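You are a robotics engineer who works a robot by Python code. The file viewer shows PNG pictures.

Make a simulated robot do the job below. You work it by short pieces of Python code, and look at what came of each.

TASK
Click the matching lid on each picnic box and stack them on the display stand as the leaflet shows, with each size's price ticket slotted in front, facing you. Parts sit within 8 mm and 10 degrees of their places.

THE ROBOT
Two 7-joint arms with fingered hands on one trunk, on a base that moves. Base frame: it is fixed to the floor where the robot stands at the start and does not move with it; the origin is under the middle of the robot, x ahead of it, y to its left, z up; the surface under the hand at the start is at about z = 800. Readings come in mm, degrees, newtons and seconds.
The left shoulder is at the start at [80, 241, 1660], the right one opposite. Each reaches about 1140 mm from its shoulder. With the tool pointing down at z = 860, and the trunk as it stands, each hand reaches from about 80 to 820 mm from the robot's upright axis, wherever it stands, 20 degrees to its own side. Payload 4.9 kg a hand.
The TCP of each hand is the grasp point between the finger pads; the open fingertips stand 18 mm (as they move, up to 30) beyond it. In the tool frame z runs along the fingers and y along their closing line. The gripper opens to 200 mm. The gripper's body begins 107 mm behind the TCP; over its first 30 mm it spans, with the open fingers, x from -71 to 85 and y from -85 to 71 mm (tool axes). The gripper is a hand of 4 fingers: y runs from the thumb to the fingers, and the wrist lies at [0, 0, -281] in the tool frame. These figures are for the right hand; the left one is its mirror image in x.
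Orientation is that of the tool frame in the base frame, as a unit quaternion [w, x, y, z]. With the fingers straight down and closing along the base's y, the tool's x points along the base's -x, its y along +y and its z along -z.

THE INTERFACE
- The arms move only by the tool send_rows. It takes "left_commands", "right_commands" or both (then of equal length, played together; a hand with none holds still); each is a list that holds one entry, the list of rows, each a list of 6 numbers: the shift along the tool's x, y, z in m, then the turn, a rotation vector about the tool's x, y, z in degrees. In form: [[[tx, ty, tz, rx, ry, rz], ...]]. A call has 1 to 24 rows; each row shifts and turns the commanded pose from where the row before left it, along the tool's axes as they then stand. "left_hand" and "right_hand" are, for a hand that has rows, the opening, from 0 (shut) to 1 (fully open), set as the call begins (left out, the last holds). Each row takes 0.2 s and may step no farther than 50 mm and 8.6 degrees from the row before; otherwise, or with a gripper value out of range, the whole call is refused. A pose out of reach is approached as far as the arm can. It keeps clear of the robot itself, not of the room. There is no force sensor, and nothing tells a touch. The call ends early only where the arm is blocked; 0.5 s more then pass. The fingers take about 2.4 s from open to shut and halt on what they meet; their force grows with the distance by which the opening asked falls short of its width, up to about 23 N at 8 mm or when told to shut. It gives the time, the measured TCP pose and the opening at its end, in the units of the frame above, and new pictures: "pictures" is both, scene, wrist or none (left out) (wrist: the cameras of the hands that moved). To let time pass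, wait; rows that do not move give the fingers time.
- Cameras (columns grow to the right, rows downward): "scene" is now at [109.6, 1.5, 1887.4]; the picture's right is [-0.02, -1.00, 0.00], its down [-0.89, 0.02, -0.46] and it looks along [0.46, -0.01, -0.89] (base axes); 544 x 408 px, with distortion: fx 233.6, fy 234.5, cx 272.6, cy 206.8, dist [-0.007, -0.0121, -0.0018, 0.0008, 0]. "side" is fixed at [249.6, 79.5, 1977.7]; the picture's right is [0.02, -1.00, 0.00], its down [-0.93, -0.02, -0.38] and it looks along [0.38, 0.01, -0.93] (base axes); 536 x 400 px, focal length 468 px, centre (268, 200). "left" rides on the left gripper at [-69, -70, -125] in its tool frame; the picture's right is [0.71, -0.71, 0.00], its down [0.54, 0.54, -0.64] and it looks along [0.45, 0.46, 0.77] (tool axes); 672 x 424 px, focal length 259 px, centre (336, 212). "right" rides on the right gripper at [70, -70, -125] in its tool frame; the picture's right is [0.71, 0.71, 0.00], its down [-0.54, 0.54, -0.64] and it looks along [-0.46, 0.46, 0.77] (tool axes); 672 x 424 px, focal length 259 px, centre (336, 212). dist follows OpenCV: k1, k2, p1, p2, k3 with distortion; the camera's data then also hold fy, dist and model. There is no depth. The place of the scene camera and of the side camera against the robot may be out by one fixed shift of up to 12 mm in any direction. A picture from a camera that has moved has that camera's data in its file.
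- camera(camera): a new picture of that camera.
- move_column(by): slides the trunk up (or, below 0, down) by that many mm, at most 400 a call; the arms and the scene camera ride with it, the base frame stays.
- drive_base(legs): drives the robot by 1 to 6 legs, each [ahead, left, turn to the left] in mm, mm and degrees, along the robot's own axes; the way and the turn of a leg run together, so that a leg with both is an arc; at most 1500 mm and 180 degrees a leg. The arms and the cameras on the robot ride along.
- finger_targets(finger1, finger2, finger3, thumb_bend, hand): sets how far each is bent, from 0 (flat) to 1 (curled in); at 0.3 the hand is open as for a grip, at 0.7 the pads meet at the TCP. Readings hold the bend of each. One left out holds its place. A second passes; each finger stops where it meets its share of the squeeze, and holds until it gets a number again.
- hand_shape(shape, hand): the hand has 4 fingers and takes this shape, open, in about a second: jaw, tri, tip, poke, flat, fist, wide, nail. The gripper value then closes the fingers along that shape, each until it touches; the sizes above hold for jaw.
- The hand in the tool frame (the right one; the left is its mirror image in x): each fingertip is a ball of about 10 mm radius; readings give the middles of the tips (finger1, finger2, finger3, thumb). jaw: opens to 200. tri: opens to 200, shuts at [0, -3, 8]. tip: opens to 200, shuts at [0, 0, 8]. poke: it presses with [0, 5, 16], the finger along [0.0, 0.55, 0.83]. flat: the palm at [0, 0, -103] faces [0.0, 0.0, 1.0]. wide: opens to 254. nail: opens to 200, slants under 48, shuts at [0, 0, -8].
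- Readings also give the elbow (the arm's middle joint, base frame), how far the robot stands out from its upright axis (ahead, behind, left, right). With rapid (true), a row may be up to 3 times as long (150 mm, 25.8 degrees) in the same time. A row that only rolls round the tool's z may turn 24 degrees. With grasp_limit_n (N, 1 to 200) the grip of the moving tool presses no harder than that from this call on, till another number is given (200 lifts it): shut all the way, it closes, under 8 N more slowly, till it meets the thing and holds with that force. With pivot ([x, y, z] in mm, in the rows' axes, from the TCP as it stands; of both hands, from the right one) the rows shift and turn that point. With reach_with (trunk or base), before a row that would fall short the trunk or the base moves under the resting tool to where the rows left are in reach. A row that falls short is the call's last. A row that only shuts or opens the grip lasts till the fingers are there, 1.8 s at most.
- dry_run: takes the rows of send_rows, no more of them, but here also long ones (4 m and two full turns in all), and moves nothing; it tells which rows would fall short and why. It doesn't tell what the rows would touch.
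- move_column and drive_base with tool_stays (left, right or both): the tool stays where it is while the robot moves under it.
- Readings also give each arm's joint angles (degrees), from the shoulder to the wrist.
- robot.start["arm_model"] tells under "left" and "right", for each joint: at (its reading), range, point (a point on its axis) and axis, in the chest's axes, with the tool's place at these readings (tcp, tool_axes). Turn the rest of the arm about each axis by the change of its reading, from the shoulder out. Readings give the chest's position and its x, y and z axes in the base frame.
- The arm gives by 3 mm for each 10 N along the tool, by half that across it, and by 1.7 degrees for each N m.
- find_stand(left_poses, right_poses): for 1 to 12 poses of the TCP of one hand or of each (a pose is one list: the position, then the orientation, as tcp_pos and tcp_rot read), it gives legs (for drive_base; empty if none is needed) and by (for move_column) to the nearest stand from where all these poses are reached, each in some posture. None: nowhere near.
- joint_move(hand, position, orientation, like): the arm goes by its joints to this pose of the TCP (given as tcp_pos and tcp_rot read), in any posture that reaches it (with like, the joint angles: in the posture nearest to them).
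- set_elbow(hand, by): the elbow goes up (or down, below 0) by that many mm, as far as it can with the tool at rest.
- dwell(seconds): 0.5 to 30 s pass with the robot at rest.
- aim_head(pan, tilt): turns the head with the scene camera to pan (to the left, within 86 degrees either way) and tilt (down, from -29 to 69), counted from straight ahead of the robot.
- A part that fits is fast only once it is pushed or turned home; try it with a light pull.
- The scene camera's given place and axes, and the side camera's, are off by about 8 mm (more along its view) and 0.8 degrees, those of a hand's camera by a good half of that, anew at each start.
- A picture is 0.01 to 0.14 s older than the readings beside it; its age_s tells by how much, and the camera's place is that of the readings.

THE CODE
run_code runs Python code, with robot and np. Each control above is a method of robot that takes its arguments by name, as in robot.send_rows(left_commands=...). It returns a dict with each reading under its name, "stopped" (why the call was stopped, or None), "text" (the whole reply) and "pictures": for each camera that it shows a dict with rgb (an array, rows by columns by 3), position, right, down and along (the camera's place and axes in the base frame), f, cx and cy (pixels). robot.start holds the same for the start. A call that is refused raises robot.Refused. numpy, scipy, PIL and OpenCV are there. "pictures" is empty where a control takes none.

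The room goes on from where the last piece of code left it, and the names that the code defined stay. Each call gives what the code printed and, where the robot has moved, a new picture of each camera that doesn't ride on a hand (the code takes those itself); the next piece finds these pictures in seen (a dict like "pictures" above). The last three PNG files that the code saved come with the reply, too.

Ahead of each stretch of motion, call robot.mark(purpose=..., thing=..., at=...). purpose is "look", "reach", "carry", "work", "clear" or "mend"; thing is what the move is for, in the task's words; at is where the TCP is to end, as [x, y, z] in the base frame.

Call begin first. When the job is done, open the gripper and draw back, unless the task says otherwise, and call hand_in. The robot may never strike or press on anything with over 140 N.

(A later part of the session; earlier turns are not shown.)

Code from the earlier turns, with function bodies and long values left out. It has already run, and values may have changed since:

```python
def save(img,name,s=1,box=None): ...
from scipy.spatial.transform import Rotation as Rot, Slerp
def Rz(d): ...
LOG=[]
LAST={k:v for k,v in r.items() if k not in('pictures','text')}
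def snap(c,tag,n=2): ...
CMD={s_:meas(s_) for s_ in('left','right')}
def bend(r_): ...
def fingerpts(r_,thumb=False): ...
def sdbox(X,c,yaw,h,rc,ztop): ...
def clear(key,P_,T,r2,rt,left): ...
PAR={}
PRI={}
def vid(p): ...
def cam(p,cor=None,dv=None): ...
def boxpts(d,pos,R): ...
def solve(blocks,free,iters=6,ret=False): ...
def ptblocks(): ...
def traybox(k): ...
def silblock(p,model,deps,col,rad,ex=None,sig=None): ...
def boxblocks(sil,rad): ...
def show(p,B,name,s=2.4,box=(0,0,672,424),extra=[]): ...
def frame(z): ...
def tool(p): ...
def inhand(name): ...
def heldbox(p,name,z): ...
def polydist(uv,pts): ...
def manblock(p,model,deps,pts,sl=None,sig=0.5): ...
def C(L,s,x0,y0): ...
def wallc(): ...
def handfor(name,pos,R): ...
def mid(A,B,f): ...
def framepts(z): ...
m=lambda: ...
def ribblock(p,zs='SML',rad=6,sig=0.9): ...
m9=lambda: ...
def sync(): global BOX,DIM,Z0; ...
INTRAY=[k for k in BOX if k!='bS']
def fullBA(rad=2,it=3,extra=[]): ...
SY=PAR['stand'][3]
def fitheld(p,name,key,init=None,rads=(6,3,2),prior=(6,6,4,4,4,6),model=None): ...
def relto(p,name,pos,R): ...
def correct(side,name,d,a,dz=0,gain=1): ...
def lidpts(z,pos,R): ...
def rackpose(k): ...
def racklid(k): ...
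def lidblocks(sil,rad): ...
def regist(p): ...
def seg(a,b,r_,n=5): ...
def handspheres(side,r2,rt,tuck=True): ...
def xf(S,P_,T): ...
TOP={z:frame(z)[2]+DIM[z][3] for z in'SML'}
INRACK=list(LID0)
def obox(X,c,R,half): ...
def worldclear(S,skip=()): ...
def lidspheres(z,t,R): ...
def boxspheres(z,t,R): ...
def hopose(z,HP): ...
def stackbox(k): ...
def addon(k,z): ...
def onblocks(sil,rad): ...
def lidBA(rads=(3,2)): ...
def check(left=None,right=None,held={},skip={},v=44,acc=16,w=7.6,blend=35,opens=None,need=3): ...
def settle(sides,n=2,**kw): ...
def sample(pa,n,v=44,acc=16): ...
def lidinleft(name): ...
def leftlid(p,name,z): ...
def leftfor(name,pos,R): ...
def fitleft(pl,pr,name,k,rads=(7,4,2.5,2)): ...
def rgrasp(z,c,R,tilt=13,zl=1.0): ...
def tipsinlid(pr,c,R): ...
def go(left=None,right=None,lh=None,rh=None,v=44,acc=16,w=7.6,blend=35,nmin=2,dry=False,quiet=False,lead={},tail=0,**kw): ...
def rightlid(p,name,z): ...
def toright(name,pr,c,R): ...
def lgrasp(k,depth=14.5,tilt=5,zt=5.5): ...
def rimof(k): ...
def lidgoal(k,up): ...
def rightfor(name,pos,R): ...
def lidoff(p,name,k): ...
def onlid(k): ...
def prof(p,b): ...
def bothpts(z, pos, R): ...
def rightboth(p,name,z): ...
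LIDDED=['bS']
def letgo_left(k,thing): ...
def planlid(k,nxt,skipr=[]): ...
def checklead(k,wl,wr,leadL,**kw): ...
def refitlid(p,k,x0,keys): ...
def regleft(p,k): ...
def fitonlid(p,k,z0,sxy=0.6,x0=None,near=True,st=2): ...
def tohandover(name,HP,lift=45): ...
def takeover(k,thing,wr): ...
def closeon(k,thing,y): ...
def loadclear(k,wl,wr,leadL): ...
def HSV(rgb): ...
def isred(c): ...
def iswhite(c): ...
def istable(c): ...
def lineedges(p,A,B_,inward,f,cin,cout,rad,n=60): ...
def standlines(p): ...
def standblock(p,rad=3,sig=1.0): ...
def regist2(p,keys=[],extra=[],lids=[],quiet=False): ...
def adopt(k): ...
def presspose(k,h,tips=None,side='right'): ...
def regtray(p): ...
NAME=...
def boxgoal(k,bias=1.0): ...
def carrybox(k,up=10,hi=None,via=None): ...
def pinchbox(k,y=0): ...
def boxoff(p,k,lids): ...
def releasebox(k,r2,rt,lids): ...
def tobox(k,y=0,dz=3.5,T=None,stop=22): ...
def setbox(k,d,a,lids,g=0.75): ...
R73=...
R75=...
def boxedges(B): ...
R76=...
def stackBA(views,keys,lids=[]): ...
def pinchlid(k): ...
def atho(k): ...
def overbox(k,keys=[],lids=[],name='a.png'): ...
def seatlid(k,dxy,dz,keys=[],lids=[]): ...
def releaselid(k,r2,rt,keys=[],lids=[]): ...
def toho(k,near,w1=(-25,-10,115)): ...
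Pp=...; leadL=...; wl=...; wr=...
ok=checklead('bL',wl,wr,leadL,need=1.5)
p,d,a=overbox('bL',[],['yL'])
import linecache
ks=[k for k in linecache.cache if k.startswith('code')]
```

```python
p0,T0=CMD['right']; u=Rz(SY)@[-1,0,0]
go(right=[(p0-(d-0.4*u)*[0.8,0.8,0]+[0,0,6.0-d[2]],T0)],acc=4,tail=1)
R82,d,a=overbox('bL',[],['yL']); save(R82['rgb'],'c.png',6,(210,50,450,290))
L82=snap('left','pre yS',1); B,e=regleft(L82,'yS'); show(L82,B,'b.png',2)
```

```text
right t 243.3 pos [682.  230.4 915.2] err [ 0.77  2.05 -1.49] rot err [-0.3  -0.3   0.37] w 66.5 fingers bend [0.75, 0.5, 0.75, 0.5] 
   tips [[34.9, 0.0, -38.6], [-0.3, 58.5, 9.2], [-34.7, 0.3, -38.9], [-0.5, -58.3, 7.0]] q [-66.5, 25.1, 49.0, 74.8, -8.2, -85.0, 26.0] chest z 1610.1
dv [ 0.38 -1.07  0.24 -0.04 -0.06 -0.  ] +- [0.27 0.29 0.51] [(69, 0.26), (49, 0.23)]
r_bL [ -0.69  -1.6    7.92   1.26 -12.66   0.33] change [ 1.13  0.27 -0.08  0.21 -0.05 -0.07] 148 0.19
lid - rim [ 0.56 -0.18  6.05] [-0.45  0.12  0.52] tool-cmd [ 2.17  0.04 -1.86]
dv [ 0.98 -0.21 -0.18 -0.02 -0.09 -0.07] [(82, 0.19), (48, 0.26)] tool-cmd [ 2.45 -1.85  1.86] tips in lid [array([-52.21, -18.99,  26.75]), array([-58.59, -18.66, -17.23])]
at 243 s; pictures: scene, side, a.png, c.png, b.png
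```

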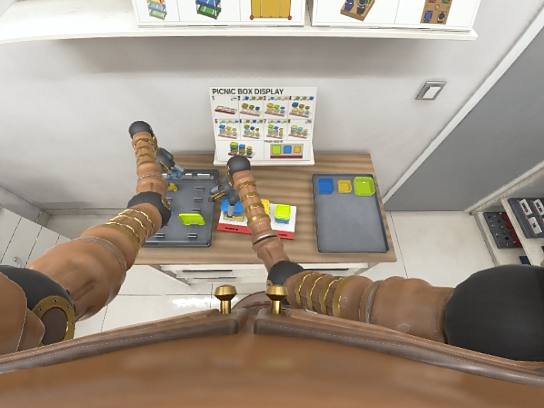

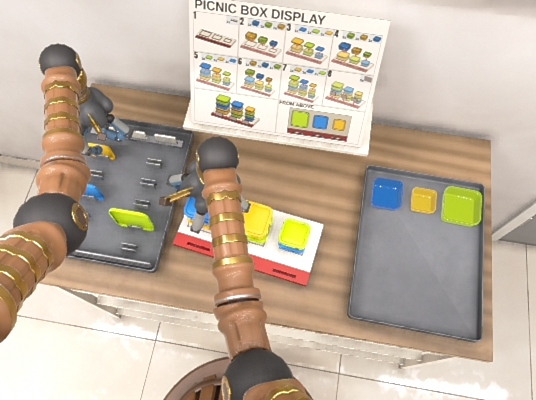

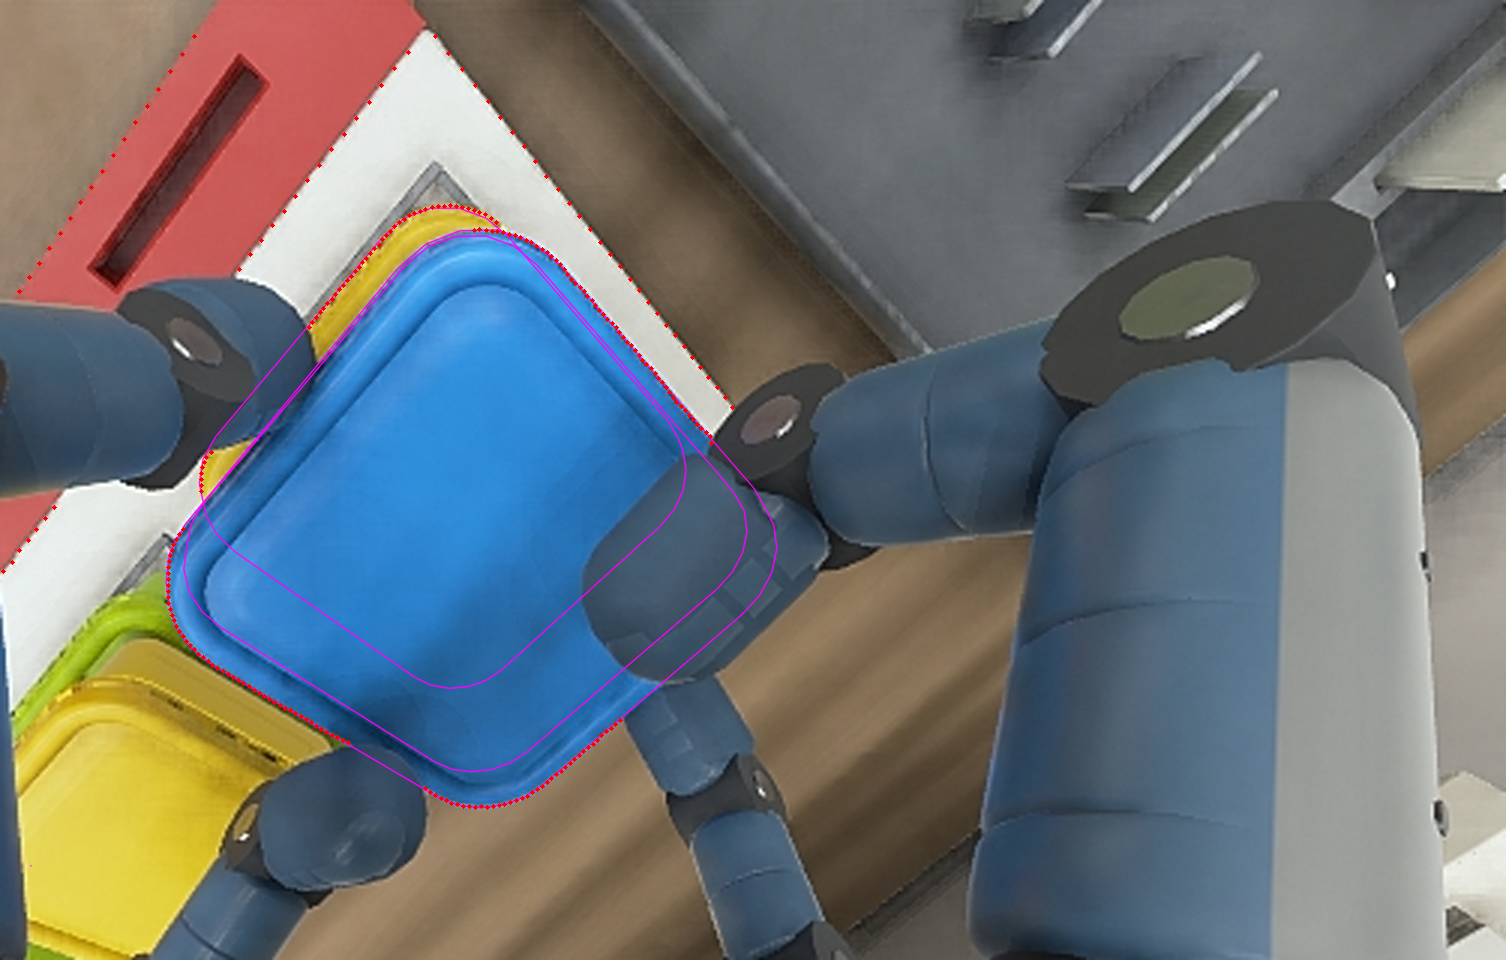

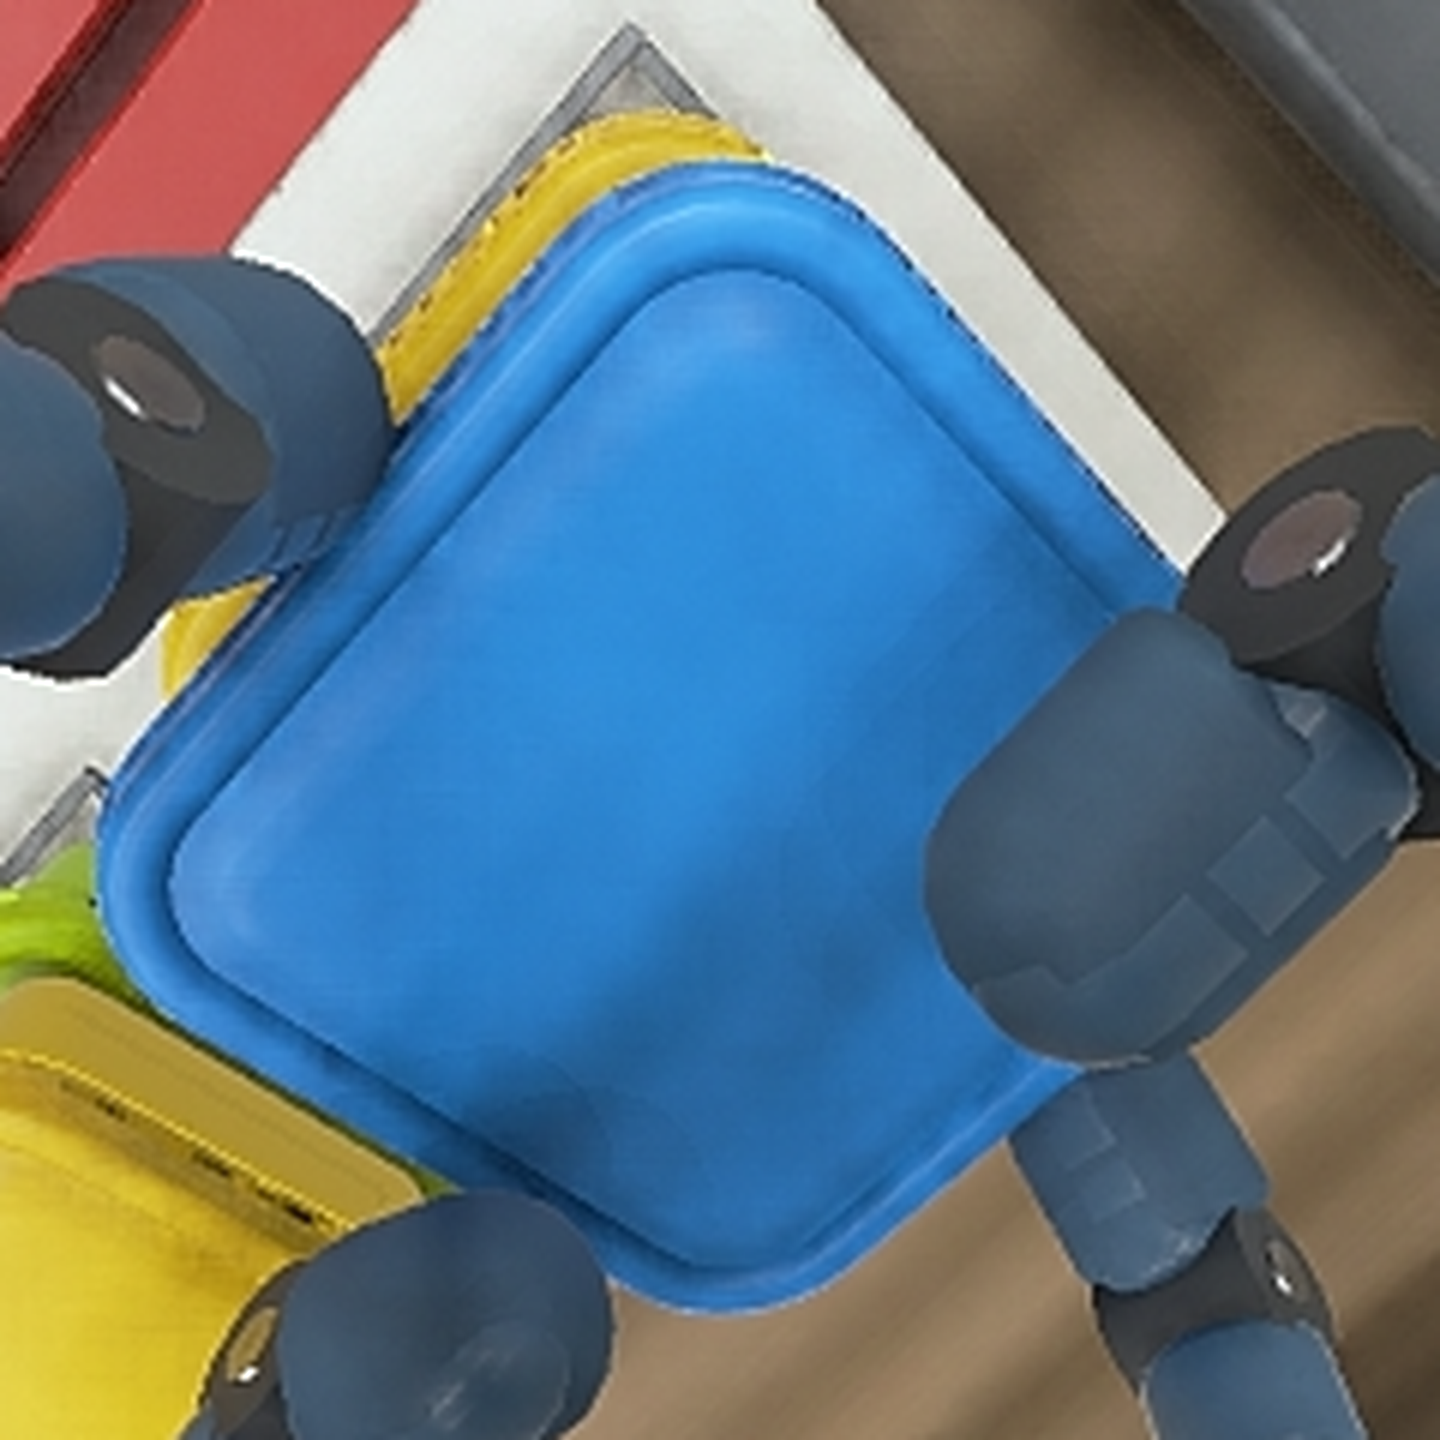

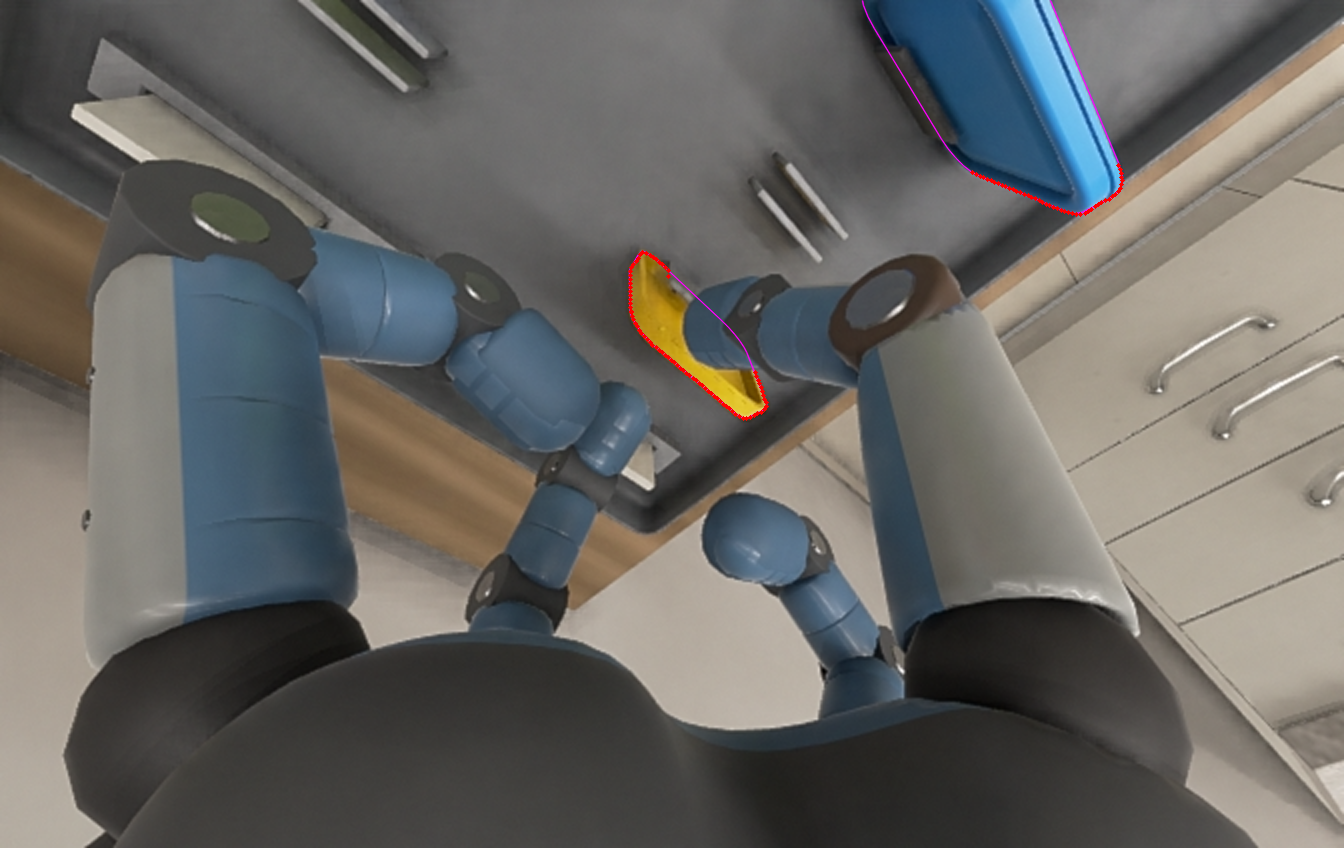

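```python
robot.mark(purpose='carry',thing='blue large lid',at=(CMD['right'][0]-[1,0,6]).round().tolist())
ok=seatlid('bL',(-1.2,0.3),-6.0,[],['yL']); print(ok, PAR['ol_bL'], rimof('bL'), frame('L'))
```

```text
right t 244.3 pos [680.4 229.8 912.2] err [0.37 1.15 1.51] rot err [-0.11 -0.17  0.4 ] w 65.4 fingers bend [0.75, 0.5, 0.75, 0.5] 
   tips [[34.9, 0.0, -38.6], [1.0, 60.3, 8.5], [-34.7, 0.3, -38.9], [0.3, -56.5, 6.3]] q [-66.4, 25.1, 49.0, 74.4, -8.0, -84.7, 26.0] chest z 1610.8
dv [ 0.59 -0.65  0.15 -0.01 -0.05 -0.01] +- [0.27 0.29 0.49] [(71, 0.25), (51, 0.21)]
lid on box bL [0.41 0.1  6.02 0.94 0.86 0.58] +- [0.11 0.08 0.32 0.15 0.54 0.29] 167 0.2
lid in right [-0.49 -0.48  5.66] [  1.22 -12.38   0.88] tips in lid [array([-2.85, 60.79, -1.07]), array([ -0.19, -56.  ,  -1.73])]
False [682.17 230.03 906.88 -16.14   0.86   0.58] (array([681.75, 229.93, 900.85]), np.float64(-17.08147974887194)) [681.64 232.55 816.85]
at 244 s; pictures: scene, side, a.png
```

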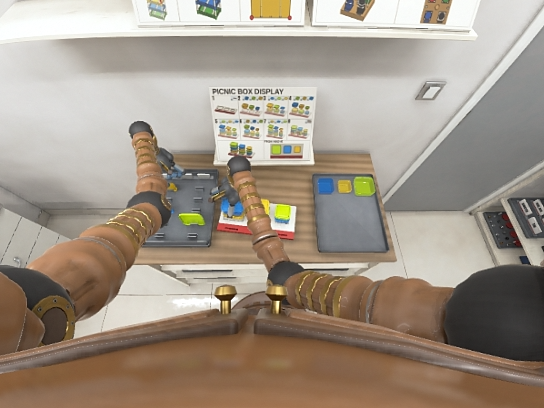

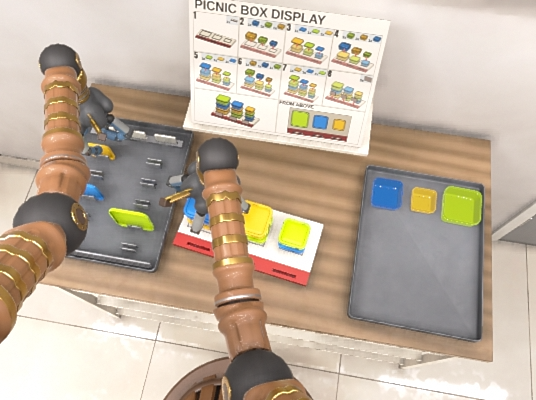

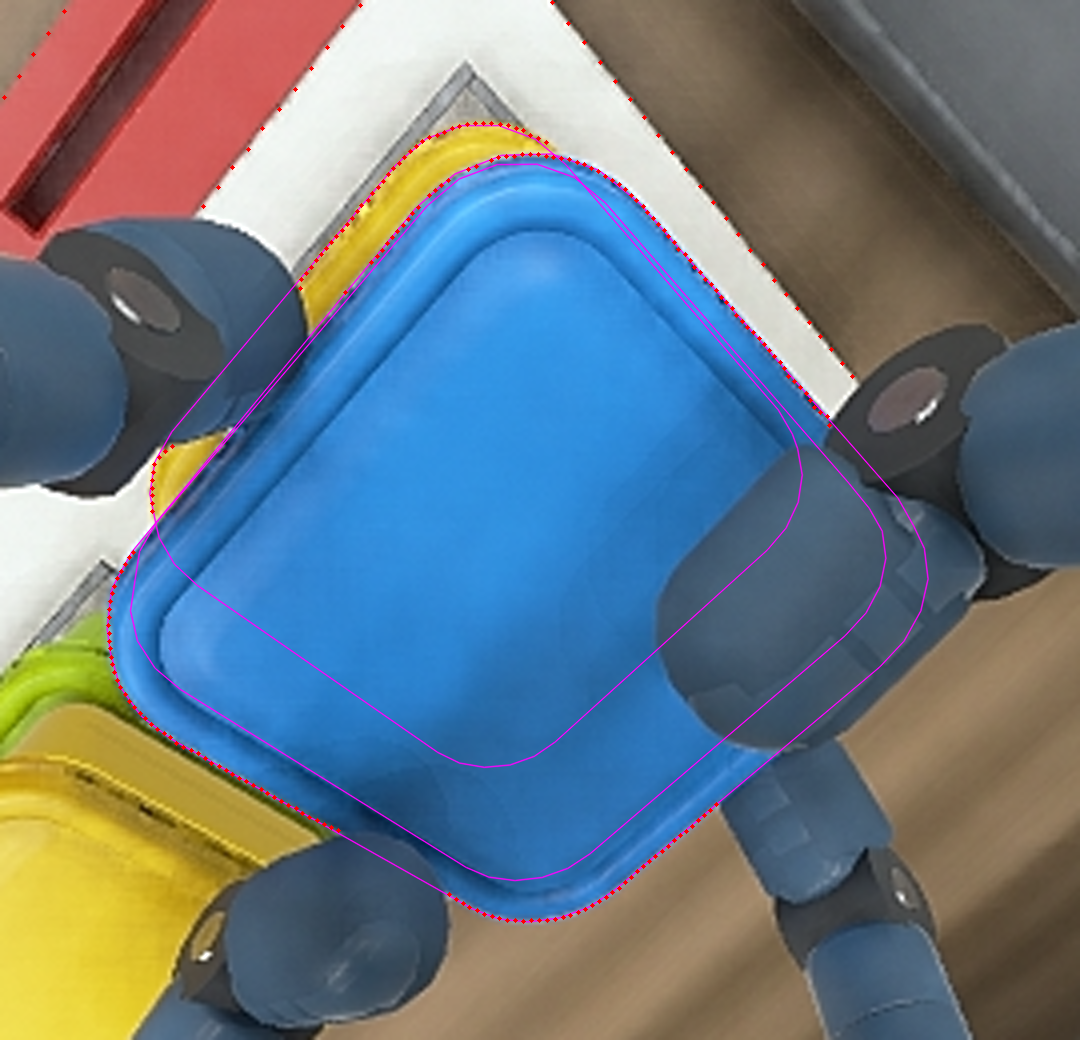

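```python
print([(i,p['tag']) for i,p in enumerate(LOG) if p['cam']=='right'][-24:])
RR=[p for p in LOG if p['cam']=='right']
i0=[i for i,p in enumerate(RR) if p is R75][0]
vs=RR[i0:]
for p in vs:
    b=onblocks([(p,'bL')],2.0)
    print(p['tag'], [(len(x[0].e), float(np.median(np.abs(x[0]())).round(2))) for x in b], tool(p)[0].round())
show(R75,onblocks([(R75,'bL')],2),'a.png',4,(200,30,470,300))
show(R76,onblocks([(R76,'bL')],2),'b.png',3,(200,0,560,260))
```

```text
[(138, 'ho gS'), (140, 'ho2 gS'), (142, 'ho3 gS'), (144, 'rel gS'), (145, 'lid over gS'), (147, 'lid over gS'), (149, 'seat gS'), (150, 'rel lid gS'), (153, 'ho yM'), (155, 'ho2 yM'), (157, 'ho3 yM'), (159, 'rel yM'), (160, 'lid over yM'), (162, 'lid over yM'), (165, 'seat yM'), (166, 'seat yM'), (167, 'rel lid yM'), (169, 'ho bL'), (171, 'ho2 bL'), (173, 'ho3 bL'), (175, 'rel bL'), (176, 'lid over bL'), (177, 'lid over bL'), (179, 'seat bL')]
rel bL [(213, 0.0)] [685. 228. 900.]
standby2 [(127, 0.22)] [ 674.  107. 1056.]
ho gS [(41, 0.22)] [ 671.  105. 1059.]
ho2 gS [] [ 649.  166. 1037.]
ho3 gS [] [ 649.  166. 1037.]
rel gS [] [ 649.  167. 1037.]
lid over gS [] [627.   6. 911.]
lid over gS [] [625.   6. 906.]
seat gS [] [624.   5. 898.]
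rel lid gS [] [624.   6. 897.]
ho yM [(45, 0.44)] [ 674.  103. 1056.]
ho2 yM [] [ 642.  165. 1033.]
ho3 yM [] [ 641.  164. 1033.]
rel yM [] [ 642.  165. 1034.]
lid over yM [(133, 0.22)] [648. 113. 913.]
lid over yM [(125, 0.22)] [647. 114. 909.]
seat yM [(121, 0.22)] [646. 114. 905.]
seat yM [(104, 0.22)] [646. 115. 902.]
rel lid yM [(118, 0.22)] [647. 113. 904.]
ho bL [(16, 0.44)] [ 672.  105. 1056.]
ho2 bL [(8, 1.33)] [ 633.  166. 1032.]
ho3 bL [(8, 1.22)] [ 634.  166. 1032.]
rel bL [] [ 634.  166. 1032.]
lid over bL [(47, 1.11)] [684. 230. 920.]
lid over bL [(46, 1.33)] [683. 228. 915.]
seat bL [(45, 1.56)] [682. 229. 913.]
at 244 s; pictures: a.png, b.png
```

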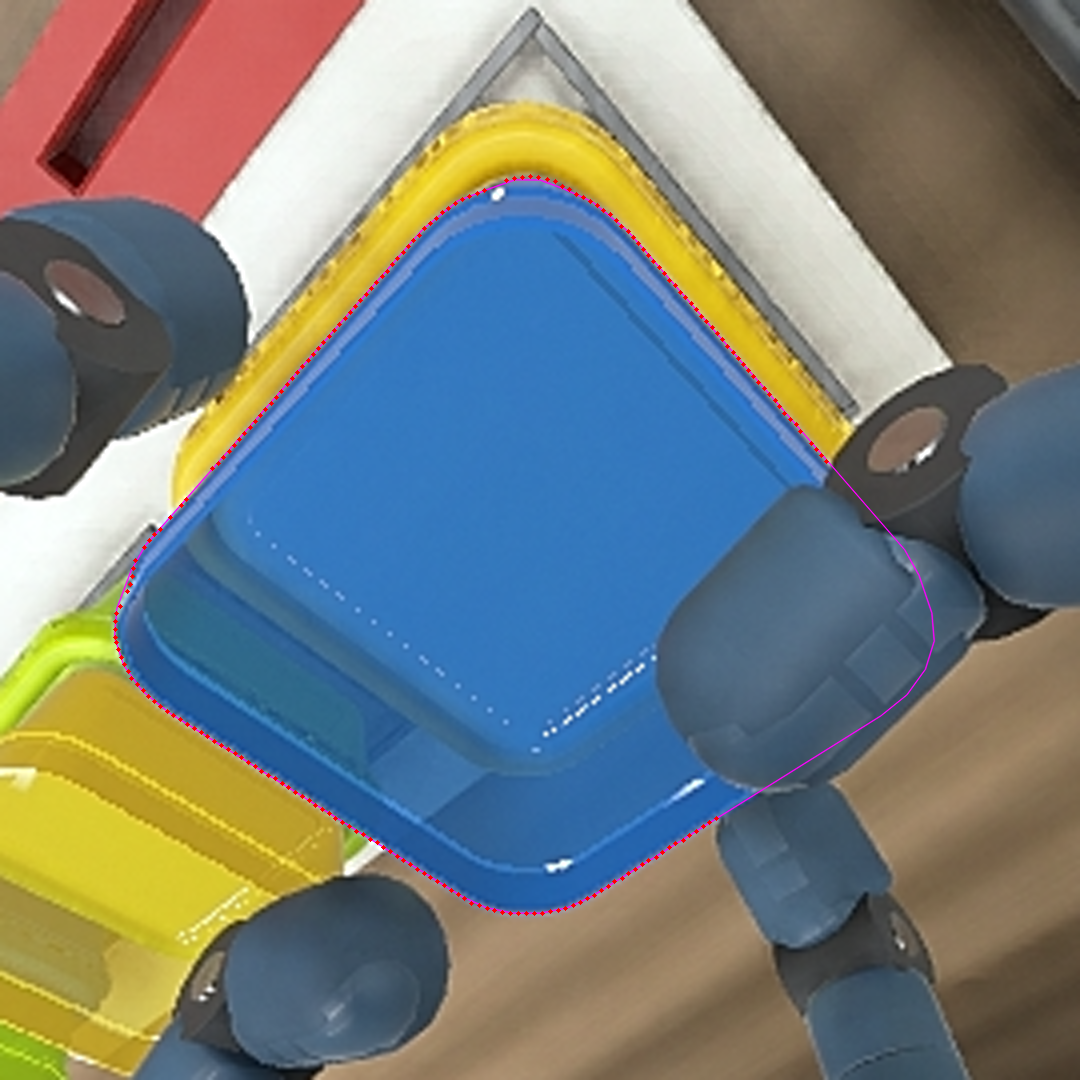

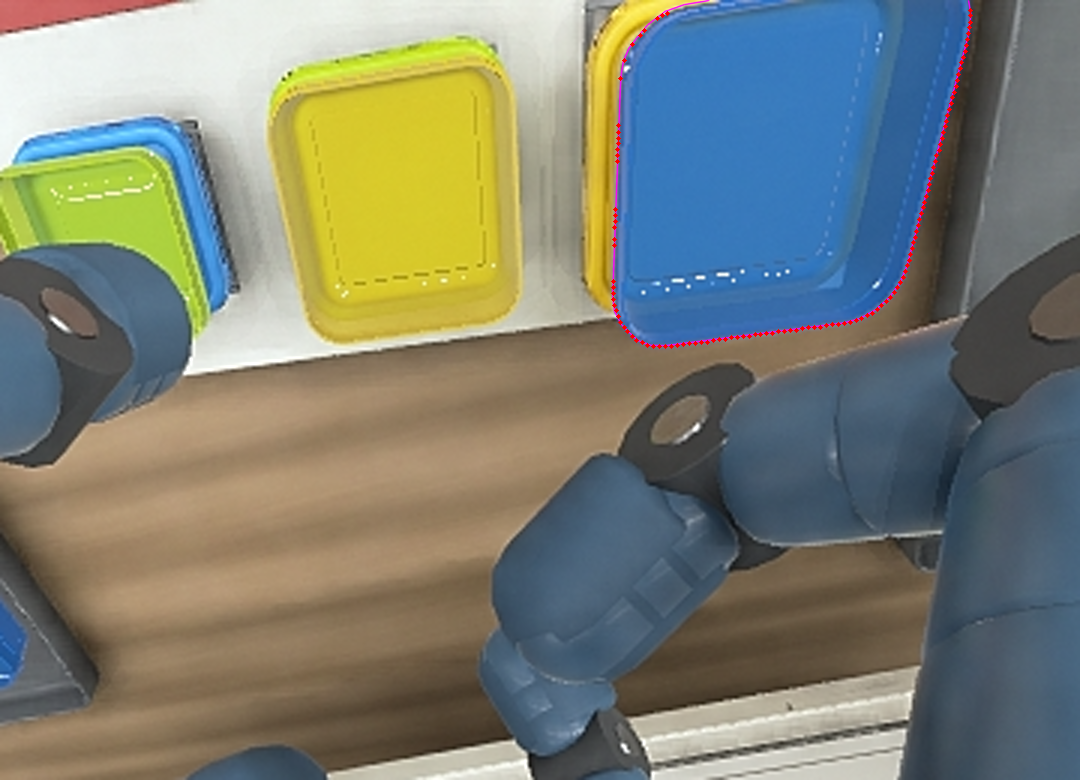

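```python
p0,T0=CMD['right']
robot.mark(purpose='mend',thing='blue large lid',at=(p0+[-0.6,0.2,0]).round().tolist())
T1=Rz(-0.9)@T0
go(right=[(p0+[-0.5,0.15,3.2],T1)],nmin=1,tail=1)
p=snap('right','seat bL',1); B=regist2(p,[],lids=['yL']); b=fitonlid(p,'bL',5,sxy=3,near=False); _=tipsinlid(p,PAR['ol_bL'][:3],Rz(SY-90))
show(p,B+[b],'a.png',4,(200,40,470,300),extra=[('hull',stackbox('bL'))])
```

```text
right t 244.8 pos [680.4 230.4 912.2] err [ 0.87  1.6  -1.69] rot err [-0.21  0.12  0.33] w 65.5 fingers bend [0.75, 0.5, 0.75, 0.5] 
   tips [[34.9, 0.0, -38.6], [1.0, 60.3, 8.5], [-34.7, 0.3, -38.9], [0.3, -56.5, 6.3]] q [-66.8, 24.9, 49.1, 75.0, -8.0, -84.9, 27.1] chest z 1610.5
dv [ 0.66 -1.49  0.3  -0.07 -0.06 -0.02] +- [0.27 0.29 0.52] [(71, 0.24), (48, 0.22)]
lid on box bL [-0.32  0.12  5.94  0.06  0.41  0.68] +- [0.09 0.07 0.31 0.14 0.54 0.28] 194 0.03
lid in right [ 0.24 -0.9   7.  ] [  1.07 -12.25  -0.11] tips in lid [array([-0.82, 61.22, -0.18]), array([ -0.13, -55.6 ,  -0.33])]
at 245 s; pictures: scene, side, a.png
```

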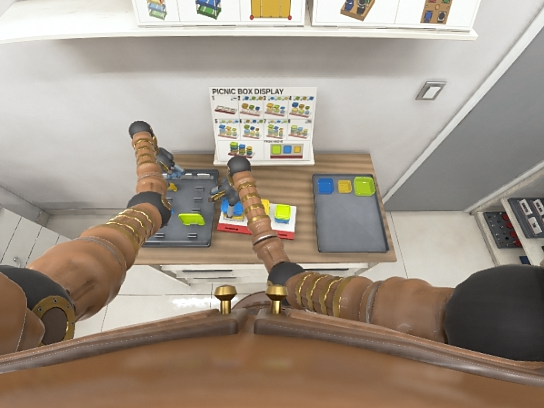

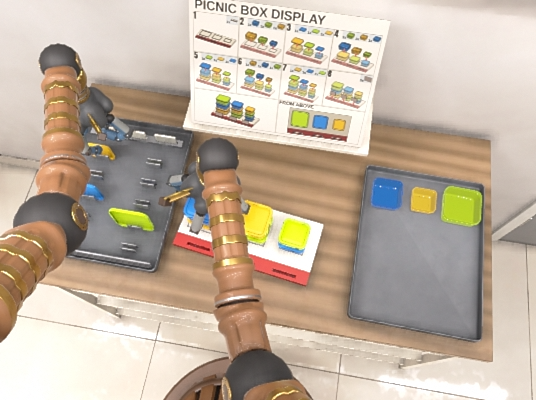

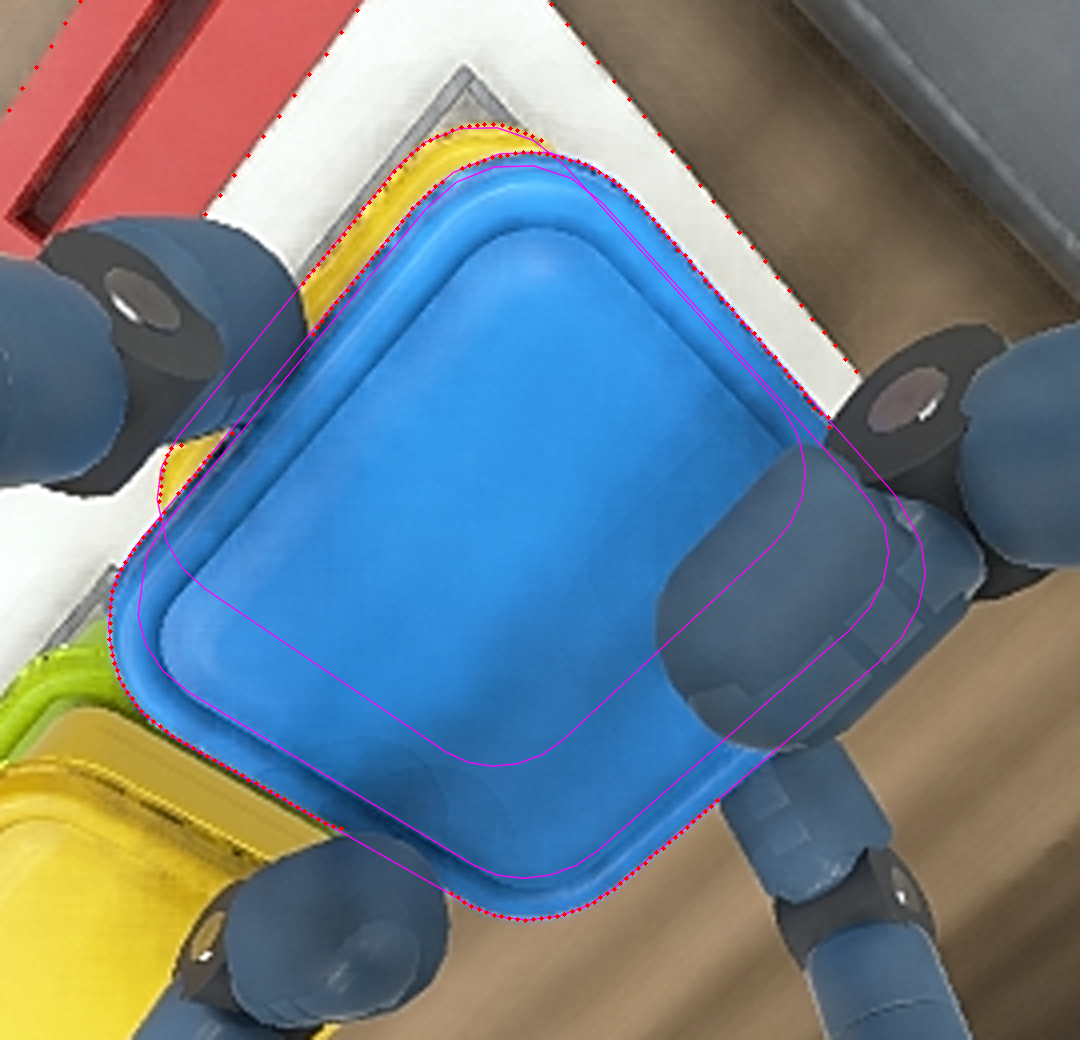

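```python
robot.mark(purpose='carry',thing='blue large lid',at=(CMD['right'][0]-[0,0,5]).round().tolist())
ok=seatlid('bL',(-0.4,0.0),-4.8,[],['yL']); print(ok)
```

```text
right t 245.5 pos [678.6 229.9 911. ] err [-0.53  1.1   1.91] rot err [-0.12  0.19  0.34] w 65.4 fingers bend [0.75, 0.5, 0.75, 0.5] 
   tips [[34.9, 0.0, -38.6], [1.0, 60.3, 8.5], [-34.7, 0.3, -38.9], [0.3, -56.5, 6.3]] q [-66.5, 25.0, 49.1, 74.4, -8.0, -84.6, 27.0] chest z 1610.4
dv [ 0.8  -0.4   0.62  0.01 -0.07 -0.  ] +- [0.27 0.29 0.51] [(70, 0.24), (48, 0.24)]
lid on box bL [-0.24 -0.09  4.79  0.05  1.16  1.1 ] +- [0.09 0.07 0.32 0.14 0.53 0.27] 194 0.19
lid in right [-0.89 -0.63  5.58] [  0.89 -12.54  -0.13] tips in lid [array([-2.24, 60.97, -1.52]), array([ -1.54, -55.85,  -1.29])]
False
at 246 s; pictures: scene, side, a.png
```

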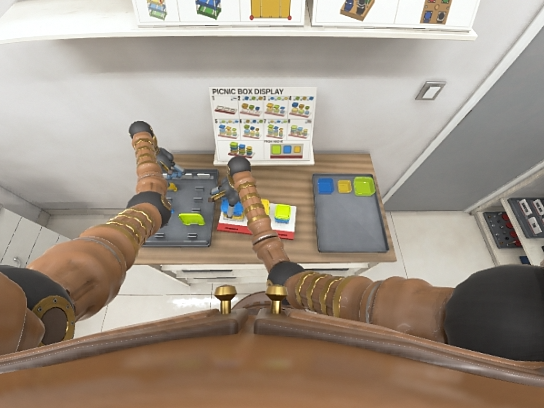

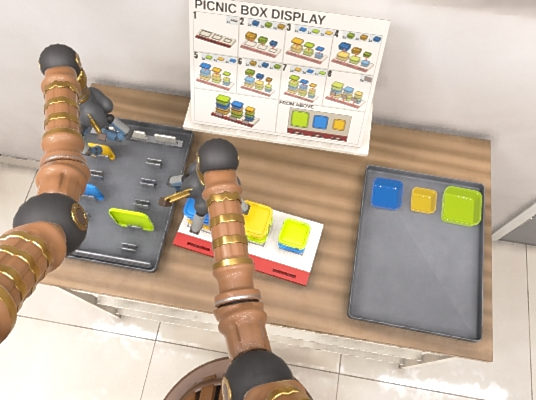

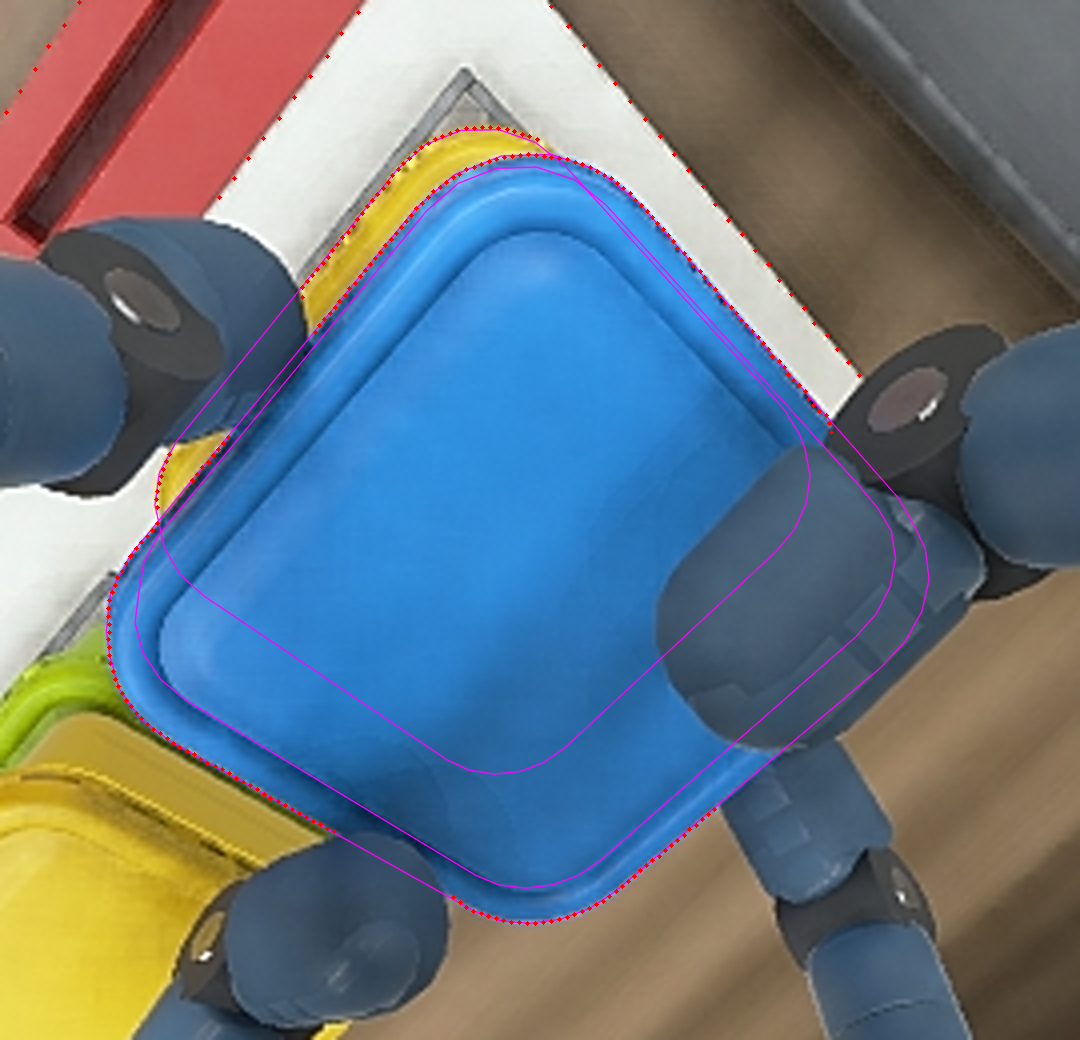

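```python
def toolT(p): 
    r=p['r']; q=r['right_tcp_rot']; return np.array(r['right_tcp_pos']),Rot.from_quat([q[1],q[2],q[3],q[0]]).as_matrix()
try:
    prev=None
    for i,p in enumerate(LOG):
        if p['cam']=='right' and any(s in p['tag'] for s in('seat','lid over','rel lid','preseat','over','caught','lid')):
            O,T=toolT(p); 
            if prev is None or np.linalg.norm(O[:2]-prev[0][:2])>15: ref=(O,T)
            prev=(O,T)
            tp=p['r']['right_fingertips']
            print(i,p['tag'],O.round(1),np.degrees(Rot.from_matrix(T@ref[1].T).as_rotvec()).round(2),np.round(tp[1],1),np.round(tp[3],1))
except Exception as ex:
    print(ex, LAST.keys())
```

```text
11 overS [ 655.2 -200.6  959.2] [0. 0. 0.] [-0.2 51.4  8.3] [  0.1 -52.2   7.6]
55 preplace lid bS [625.9   8.1 875.6] [0. 0. 0.] [-0.1 30.1 11.9] [  0.4 -55.7   8.1]
57 touch lid bS [626.    5.6 866.3] [0.09 0.07 0.01] [-0.1 30.1 11.9] [  0.4 -55.7   8.1]
65 reseat [626.1   5.9 851.6] [0.09 0.07 0.01] [-0.3 25.  10.4] [ -0.2 -54.2   8. ]
68 over lid [613.6  12.2 875.1] [-7.99  4.78 -0.13] [ 0.  26.5  7.5] [  0.  -21.    3.6]
85 preplace lid gM [651.3 115.2 874.4] [0. 0. 0.] [ 0.4 43.6 10.6] [  0.1 -57.    8.5]
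87 seat gM [651.6 113.2 861.8] [ 0.12  0.24 -0.13] [ 0.5 44.7 11.1] [ -0.6 -55.4   7.9]
89 seat2 gM [647.8 116.9 860.2] [ 0.07 -0.07 -0.17] [ 0.5 44.7 11.1] [  0.1 -55.9   7.7]
90 seat3 gM [648.3 115.3 857.4] [-0.88 -3.54  0.4 ] [ 0.4 43.4 10.3] [ -0.6 -54.8   7.3]
91 rel lid gM [646.7 116.1 855.8] [-0.88 -3.54  0.4 ] [-1.4 63.3  9. ] [ -0.7 -64.7   8. ]
101 preplace lid yL [676.  235.  876.4] [0. 0. 0.] [ 1.  63.3 10. ] [ -0.3 -52.3   7.5]
103 over rim yL [674.4 235.1 874.8] [0. 0. 0.] [ 1.  63.3 10. ] [ -0.3 -52.3   7.5]
104 seat yL [671.6 234.8 867. ] [0. 0. 0.] [ 1.  63.3 10. ] [ -0.3 -52.3   7.5]
105 rel lid yL [676.2 231.9 866.4] [ 0.04 -0.25 -0.02] [ 1.1 70.7  8.8] [  0.5 -60.3   8.2]
106 over lid yL [682.1 234.7 884.7] [-10.73   4.04   1.07] [-0.7 37.6  9.6] [  0.5 -32.9   6.3]
108 over lid gM [641.8 117.6 880. ] [0. 0. 0.] [ 0.4 35.2  8. ] [ -0.6 -28.2   1.7]
145 lid over gS [623.7   7.5 911.4] [0. 0. 0.] [-1.1 31.2 12.1] [  0.4 -54.4   8.3]
147 lid over gS [622.3   7.5 903.9] [0. 0. 0.] [-1.1 31.2 12.1] [  0.4 -54.4   8.3]
149 seat gS [622.3   8.  897.4] [0. 0. 0.] [-1.1 31.2 12.1] [  0.4 -54.4   8.3]
150 rel lid gS [622.3   8.7 896.7] [0. 0. 0.] [ 0.2 46.9  9.4] [  0.  -65.3   7.9]
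160 lid over yM [645.4 114.5 913.9] [0. 0. 0.] [ 0.2 48.1 11.6] [ -0.2 -52.6   7.4]
162 lid over yM [643.7 116.3 909.3] [0. 0. 0.] [ 0.2 48.1 11.6] [ -0.2 -52.6   7.4]
165 seat yM [644.4 114.9 906.1] [-0.07  0.09  0.01] [ 0.2 48.1 11.6] [  0.1 -51.3   7.6]
166 seat yM [643.7 118.  904.2] [-0.08 -0.06 -0.1 ] [ 0.2 48.1 11.6] [  0.1 -51.3   7.6]
167 rel lid yM [646.4 113.9 903.4] [-0.08 -0.06 -0.1 ] [ 0.3 65.1  9.2] [  0.3 -65.1   8.9]
176 lid over bL [681.7 230.6 919. ] [0. 0. 0.] [-0.3 58.5  9.2] [ -0.5 -58.3   7. ]
177 lid over bL [682.  230.4 915.2] [ 0.16 -0.02  0.  ] [-0.3 58.5  9.2] [ -0.5 -58.3   7. ]
179 seat bL [680.4 229.8 912.2] [0.34 0.11 0.03] [ 1.  60.3  8.5] [  0.3 -56.5   6.3]
180 seat bL [680.4 230.4 912.2] [ 0.25  0.39 -0.94] [ 1.  60.3  8.5] [  0.3 -56.5   6.3]
181 seat bL [678.6 229.9 911. ] [ 0.34  0.46 -0.93] [ 1.  60.3  8.5] [  0.3 -56.5   6.3]
at 246 s; pictures: none, as the robot has not moved
```

```python
import copy
SAVE=copy.deepcopy(PAR); SAVEPRI=copy.deepcopy(PRI)
print({k:np.round(v,2) for k,v in PAR.items() if 'dim' in k})
print([(i,p['tag']) for i,p in enumerate(LOG) if p['cam']=='right'][:70])
print({k:(np.round(v[0],2),v[1]) for k,v in PRI.items() if k.startswith('ol_')})
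```

```text
{'dim_S': array([31.17, 25.71, 10.59, 32.26]), 'dim_M': array([39.24, 33.38, 13.77, 36.38]), 'dim_L': array([47.14, 41.81, 16.53, 40.01]), 'ldim_S': array([33.19, 12.49]), 'ldim_M': array([40.96, 15.67]), 'ldim_L': array([48.8 , 18.21])}
[(0, 'start'), (4, 'afterdrive'), (8, 'curl'), (10, 'curl2'), (11, 'overS'), (14, 'poke'), (15, 'pinchopen'), (16, 'prebS'), (18, 'gripbS'), (19, 'liftbS'), (22, 'preplace bS'), (24, 'down bS'), (25, 'rel bS'), (26, 'pre gM'), (29, 'grip gM'), (30, 'preplace gM'), (31, 'rel gM'), (32, 'at yL'), (33, 'grip yL'), (34, 'preplace yL'), (36, 'rel yL'), (38, 'standby'), (43, 'ho bS'), (46, 'ho2 bS'), (48, 'ho3 bS'), (50, 'ho4 bS'), (52, 'ho5 bS'), (54, 'ho6 bS'), (55, 'preplace lid bS'), (57, 'touch lid bS'), (58, 'press bS'), (59, 'press bS'), (60, 'press2'), (61, 'pull'), (65, 'reseat'), (67, 'released'), (68, 'over lid'), (70, 'pressing'), (71, 'pressing'), (72, 'pressing'), (73, 'after press'), (74, 'pinched'), (75, 'pull'), (76, 'bS down'), (78, 'ho gM'), (80, 'ho2 gM'), (82, 'ho3 gM'), (84, 'rel gM'), (85, 'preplace lid gM'), (87, 'seat gM'), (89, 'seat2 gM'), (90, 'seat3 gM'), (91, 'rel lid gM'), (94, 'ho yL'), (96, 'ho2 yL'), (98, 'ho3 yL'), (100, 'rel yL'), (101, 'preplace lid yL'), (103, 'over rim yL'), (104, 'seat yL'), (105, 'rel lid yL'), (106, 'over lid yL'), (107, 'pressing yL'), (108, 'over lid gM'), (110, 'pressing gM'), (111, 'after press gM'), (112, 'pinched gM'), (113, 'pull gM'), (114, 'gM down'), (115, 'pre yM')]
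{'ol_bS': (array([610.89,  13.34, 849.17, -16.98,   0.  ,   0.  ]), array([3, 3, 6, 2, 2, 2])), 'ol_gM': (array([645.21, 118.13, 852.93, -15.62,   0.  ,   0.  ]), array([3, 3, 6, 2, 2, 2])), 'ol_yL': (array([681.79, 233.72, 857.06, -16.96,   0.  ,   0.  ]), array([2, 2, 6, 2, 2, 2])), 'ol_gS': (array([613.35,  13.21, 885.62, -17.32,   0.  ,   0.  ]), array([3, 3, 6, 2, 2, 2])), 'ol_yM': (array([642.53, 118.1 , 893.26, -16.81,   0.  ,   0.  ]), array([3, 3, 6, 2, 2, 2])), 'ol_bL': (array([681.75, 229.93, 900.85, -17.08,   0.  ,   0.  ]), array([3, 3, 6, 2, 2, 2]))}
at 246 s; pictures: none, as the robot has not moved
```

```python
print(PAR['lth'],PAR['neck'])
def redo(k,boxviews,lidviews,lids=[]):
    sv=copy.deepcopy(PAR)
    x=PRI['ol_'+k][0]; PAR['on_'+k][:2]=x[:2]; PAR['on_'+k][3]=x[3]
    for i in boxviews:
        p=LOG[i]; x0=PAR['on_'+k].copy()
        for rad in(4,2.5,1.8):
            B=onblocks([(p,k)],rad)
            if B: 
                PRI['on_'+k]=(x0.copy(),np.array([3,3,.01,2])); solve(B,['on_'+k],4)
        print(k,'box',i,p['tag'],PAR['on_'+k].round(2),len(B[0][0].e) if B else 0)
    return sv
import io,contextlib
for k,bv,lv in [('yL',[36,38],[101,103,104,105]),('gM',[31,38],[85,87,89,90,91]),('gS',[LOG.index(R76)] if False else [[i for i,p in enumerate(LOG) if p is R76][0]],[145,147,149,150]),('yM',[[i for i,p in enumerate(LOG) if p is R][0] for R in(R76,R73)],[160,162,165,166,167]),('bL',[[i for i,p in enumerate(LOG) if p is R][0] for R in(R76,R75)],[176,177,179,180,181])]:
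    sv=redo(k,bv[::-1] if k in('yL','gM') else bv,lv)
    for i in lv:
        p=LOG[i]; z0=tool(p)[0][2]-tool(LOG[lv[-1]])[0][2]+(4.5 if k=='bL' else 0)
        print(i,p['tag'],end=' '); fitonlid(p,k,z0,sxy=3,near=False)
    PAR.update(sv)
PAR.update(copy.deepcopy(SAVE)); PRI.update(copy.deepcopy(SAVEPRI))
```

```text
[8.53 1.5 ] [9.35 0.78 1.5 ]
yL box 38 standby [679.67 235.33 817.05 -17.17] 139
yL box 36 rel yL [679.84 235.45 817.05 -17.16] 216
101 preplace lid yL lid on box yL [ 1.56  0.79  9.62 -0.17 -0.18  0.11] +- [0.16 0.1  0.3  0.2  0.54 0.34] 157 0.02
103 over rim yL lid on box yL [ 0.75 -0.41  7.03 -0.15 -0.22  0.09] +- [0.16 0.12 0.33 0.22 0.61 0.35] 153 0.02
104 seat yL lid on box yL [-1.21 -0.04  0.82 -0.25 -0.27  0.15] +- [0.09 0.08 0.33 0.14 0.57 0.32] 207 0.2
105 rel lid yL lid on box yL [ 1.95 -1.74  0.12  0.2   0.25 -0.13] +- [0.21 0.16 0.31 0.24 0.62 0.35] 148 0.19
gM box 38 standby [644.07 118.68 816.55 -17.16] 150
gM box 31 rel gM [644.13 118.21 816.55 -17.13] 190
85 preplace lid gM lid on box gM [ 1.41  0.14 11.17  0.07  0.32 -0.72] +- [0.18 0.1  0.4  0.24 0.84 0.51] 143 0.21
87 seat gM lid on box gM [ 2.58 -0.93  2.87  0.04  0.89  4.1 ] +- [0.19 0.13 0.44 0.26 0.94 0.5 ] 133 0.2
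89 seat2 gM lid on box gM [-0.3   0.88  2.32 -0.34  0.87  3.82] +- [0.09 0.07 0.33 0.17 0.61 0.38] 188 0.21
90 seat3 gM lid on box gM [-0.06  1.06 -0.    0.38  0.05  0.74] +- [0.1  0.07 0.31 0.17 0.59 0.36] 195 0.22
91 rel lid gM lid on box gM [-1.58  0.24  0.2   0.73 -0.19  0.34] +- [0.09 0.07 0.27 0.16 0.53 0.29] 213 0.22
gS box 135 standby2 [613.3   13.56 853.37 -17.05] 74
145 lid over gS lid on box gS [ 1.95 -1.1  13.37  0.17  0.29  0.24] +- [0.21 0.13 0.44 0.36 1.11 0.75] 115 0.18
147 lid over gS lid on box gS [ 0.11 -1.    7.52  0.2   0.11  0.22] +- [0.24 0.2  0.53 0.63 1.15 1.07] 100 0.21
149 seat gS lid on box gS [-0.73 -0.47  0.27 -0.31 -0.62  1.12] +- [0.11 0.1  0.36 0.23 0.82 0.64] 141 0.2
150 rel lid gS lid on box gS [-2.9  -0.06  0.38  0.09 -0.5   0.57] +- [0.09 0.14 0.34 0.25 0.73 0.55] 155 0.18
yM box 135 standby2 [642.43 117.98 856.88 -16.85] 99
yM box 125 rel gS [643.39 117.35 856.88 -16.13] 56
160 lid over yM lid on box yM [ 1.25 -0.12 10.25 -1.   -0.05  0.38] +- [0.19 0.13 0.49 0.27 1.04 0.54] 124 0.18
162 lid over yM lid on box yM [-0.92  0.38  5.92 -1.01 -0.33  0.47] +- [0.16 0.13 0.52 0.27 1.02 0.67] 114 0.2
165 seat yM lid on box yM [-0.2   0.9   2.71 -0.78 -0.19  1.6 ] +- [0.17 0.12 0.47 0.27 0.97 0.5 ] 129 0.19
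166 seat yM lid on box yM [ 0.08  1.19 -0.01 -1.06  0.29  0.64] +- [0.15 0.1  0.48 0.25 0.87 0.64] 123 0.22
167 rel lid yM lid on box yM [ 0.52 -0.    0.81 -0.87 -1.2   0.03] +- [0.16 0.11 0.44 0.26 0.82 0.64] 122 0.21
bL box 135 standby2 [681.91 229.89 860.84 -17.04] 129
bL box 130 rel bL [681.72 229.93 860.84 -17.11] 215
176 lid over bL lid on box bL [ 0.33  0.73 10.46  0.55 -0.36 -0.53] +- [0.14 0.09 0.34 0.19 0.62 0.35] 155 0.21
177 lid over bL lid on box bL [ 0.63 -0.18  6.13  0.57 -0.34  0.14] +- [0.15 0.1  0.34 0.21 0.62 0.35] 151 0.21
179 seat bL lid on box bL [0.43 0.09 6.1  0.97 0.96 0.54] +- [0.11 0.08 0.32 0.15 0.54 0.29] 165 0.2
180 seat bL lid on box bL [-0.29  0.1   5.98  0.09  0.46  0.65] +- [0.09 0.07 0.31 0.14 0.54 0.28] 195 0.02
181 seat bL lid on box bL [-0.2  -0.09  4.82  0.09  1.18  1.12] +- [0.09 0.07 0.32 0.14 0.53 0.27] 194 0.02
at 246 s; pictures: none, as the robot has not moved
```

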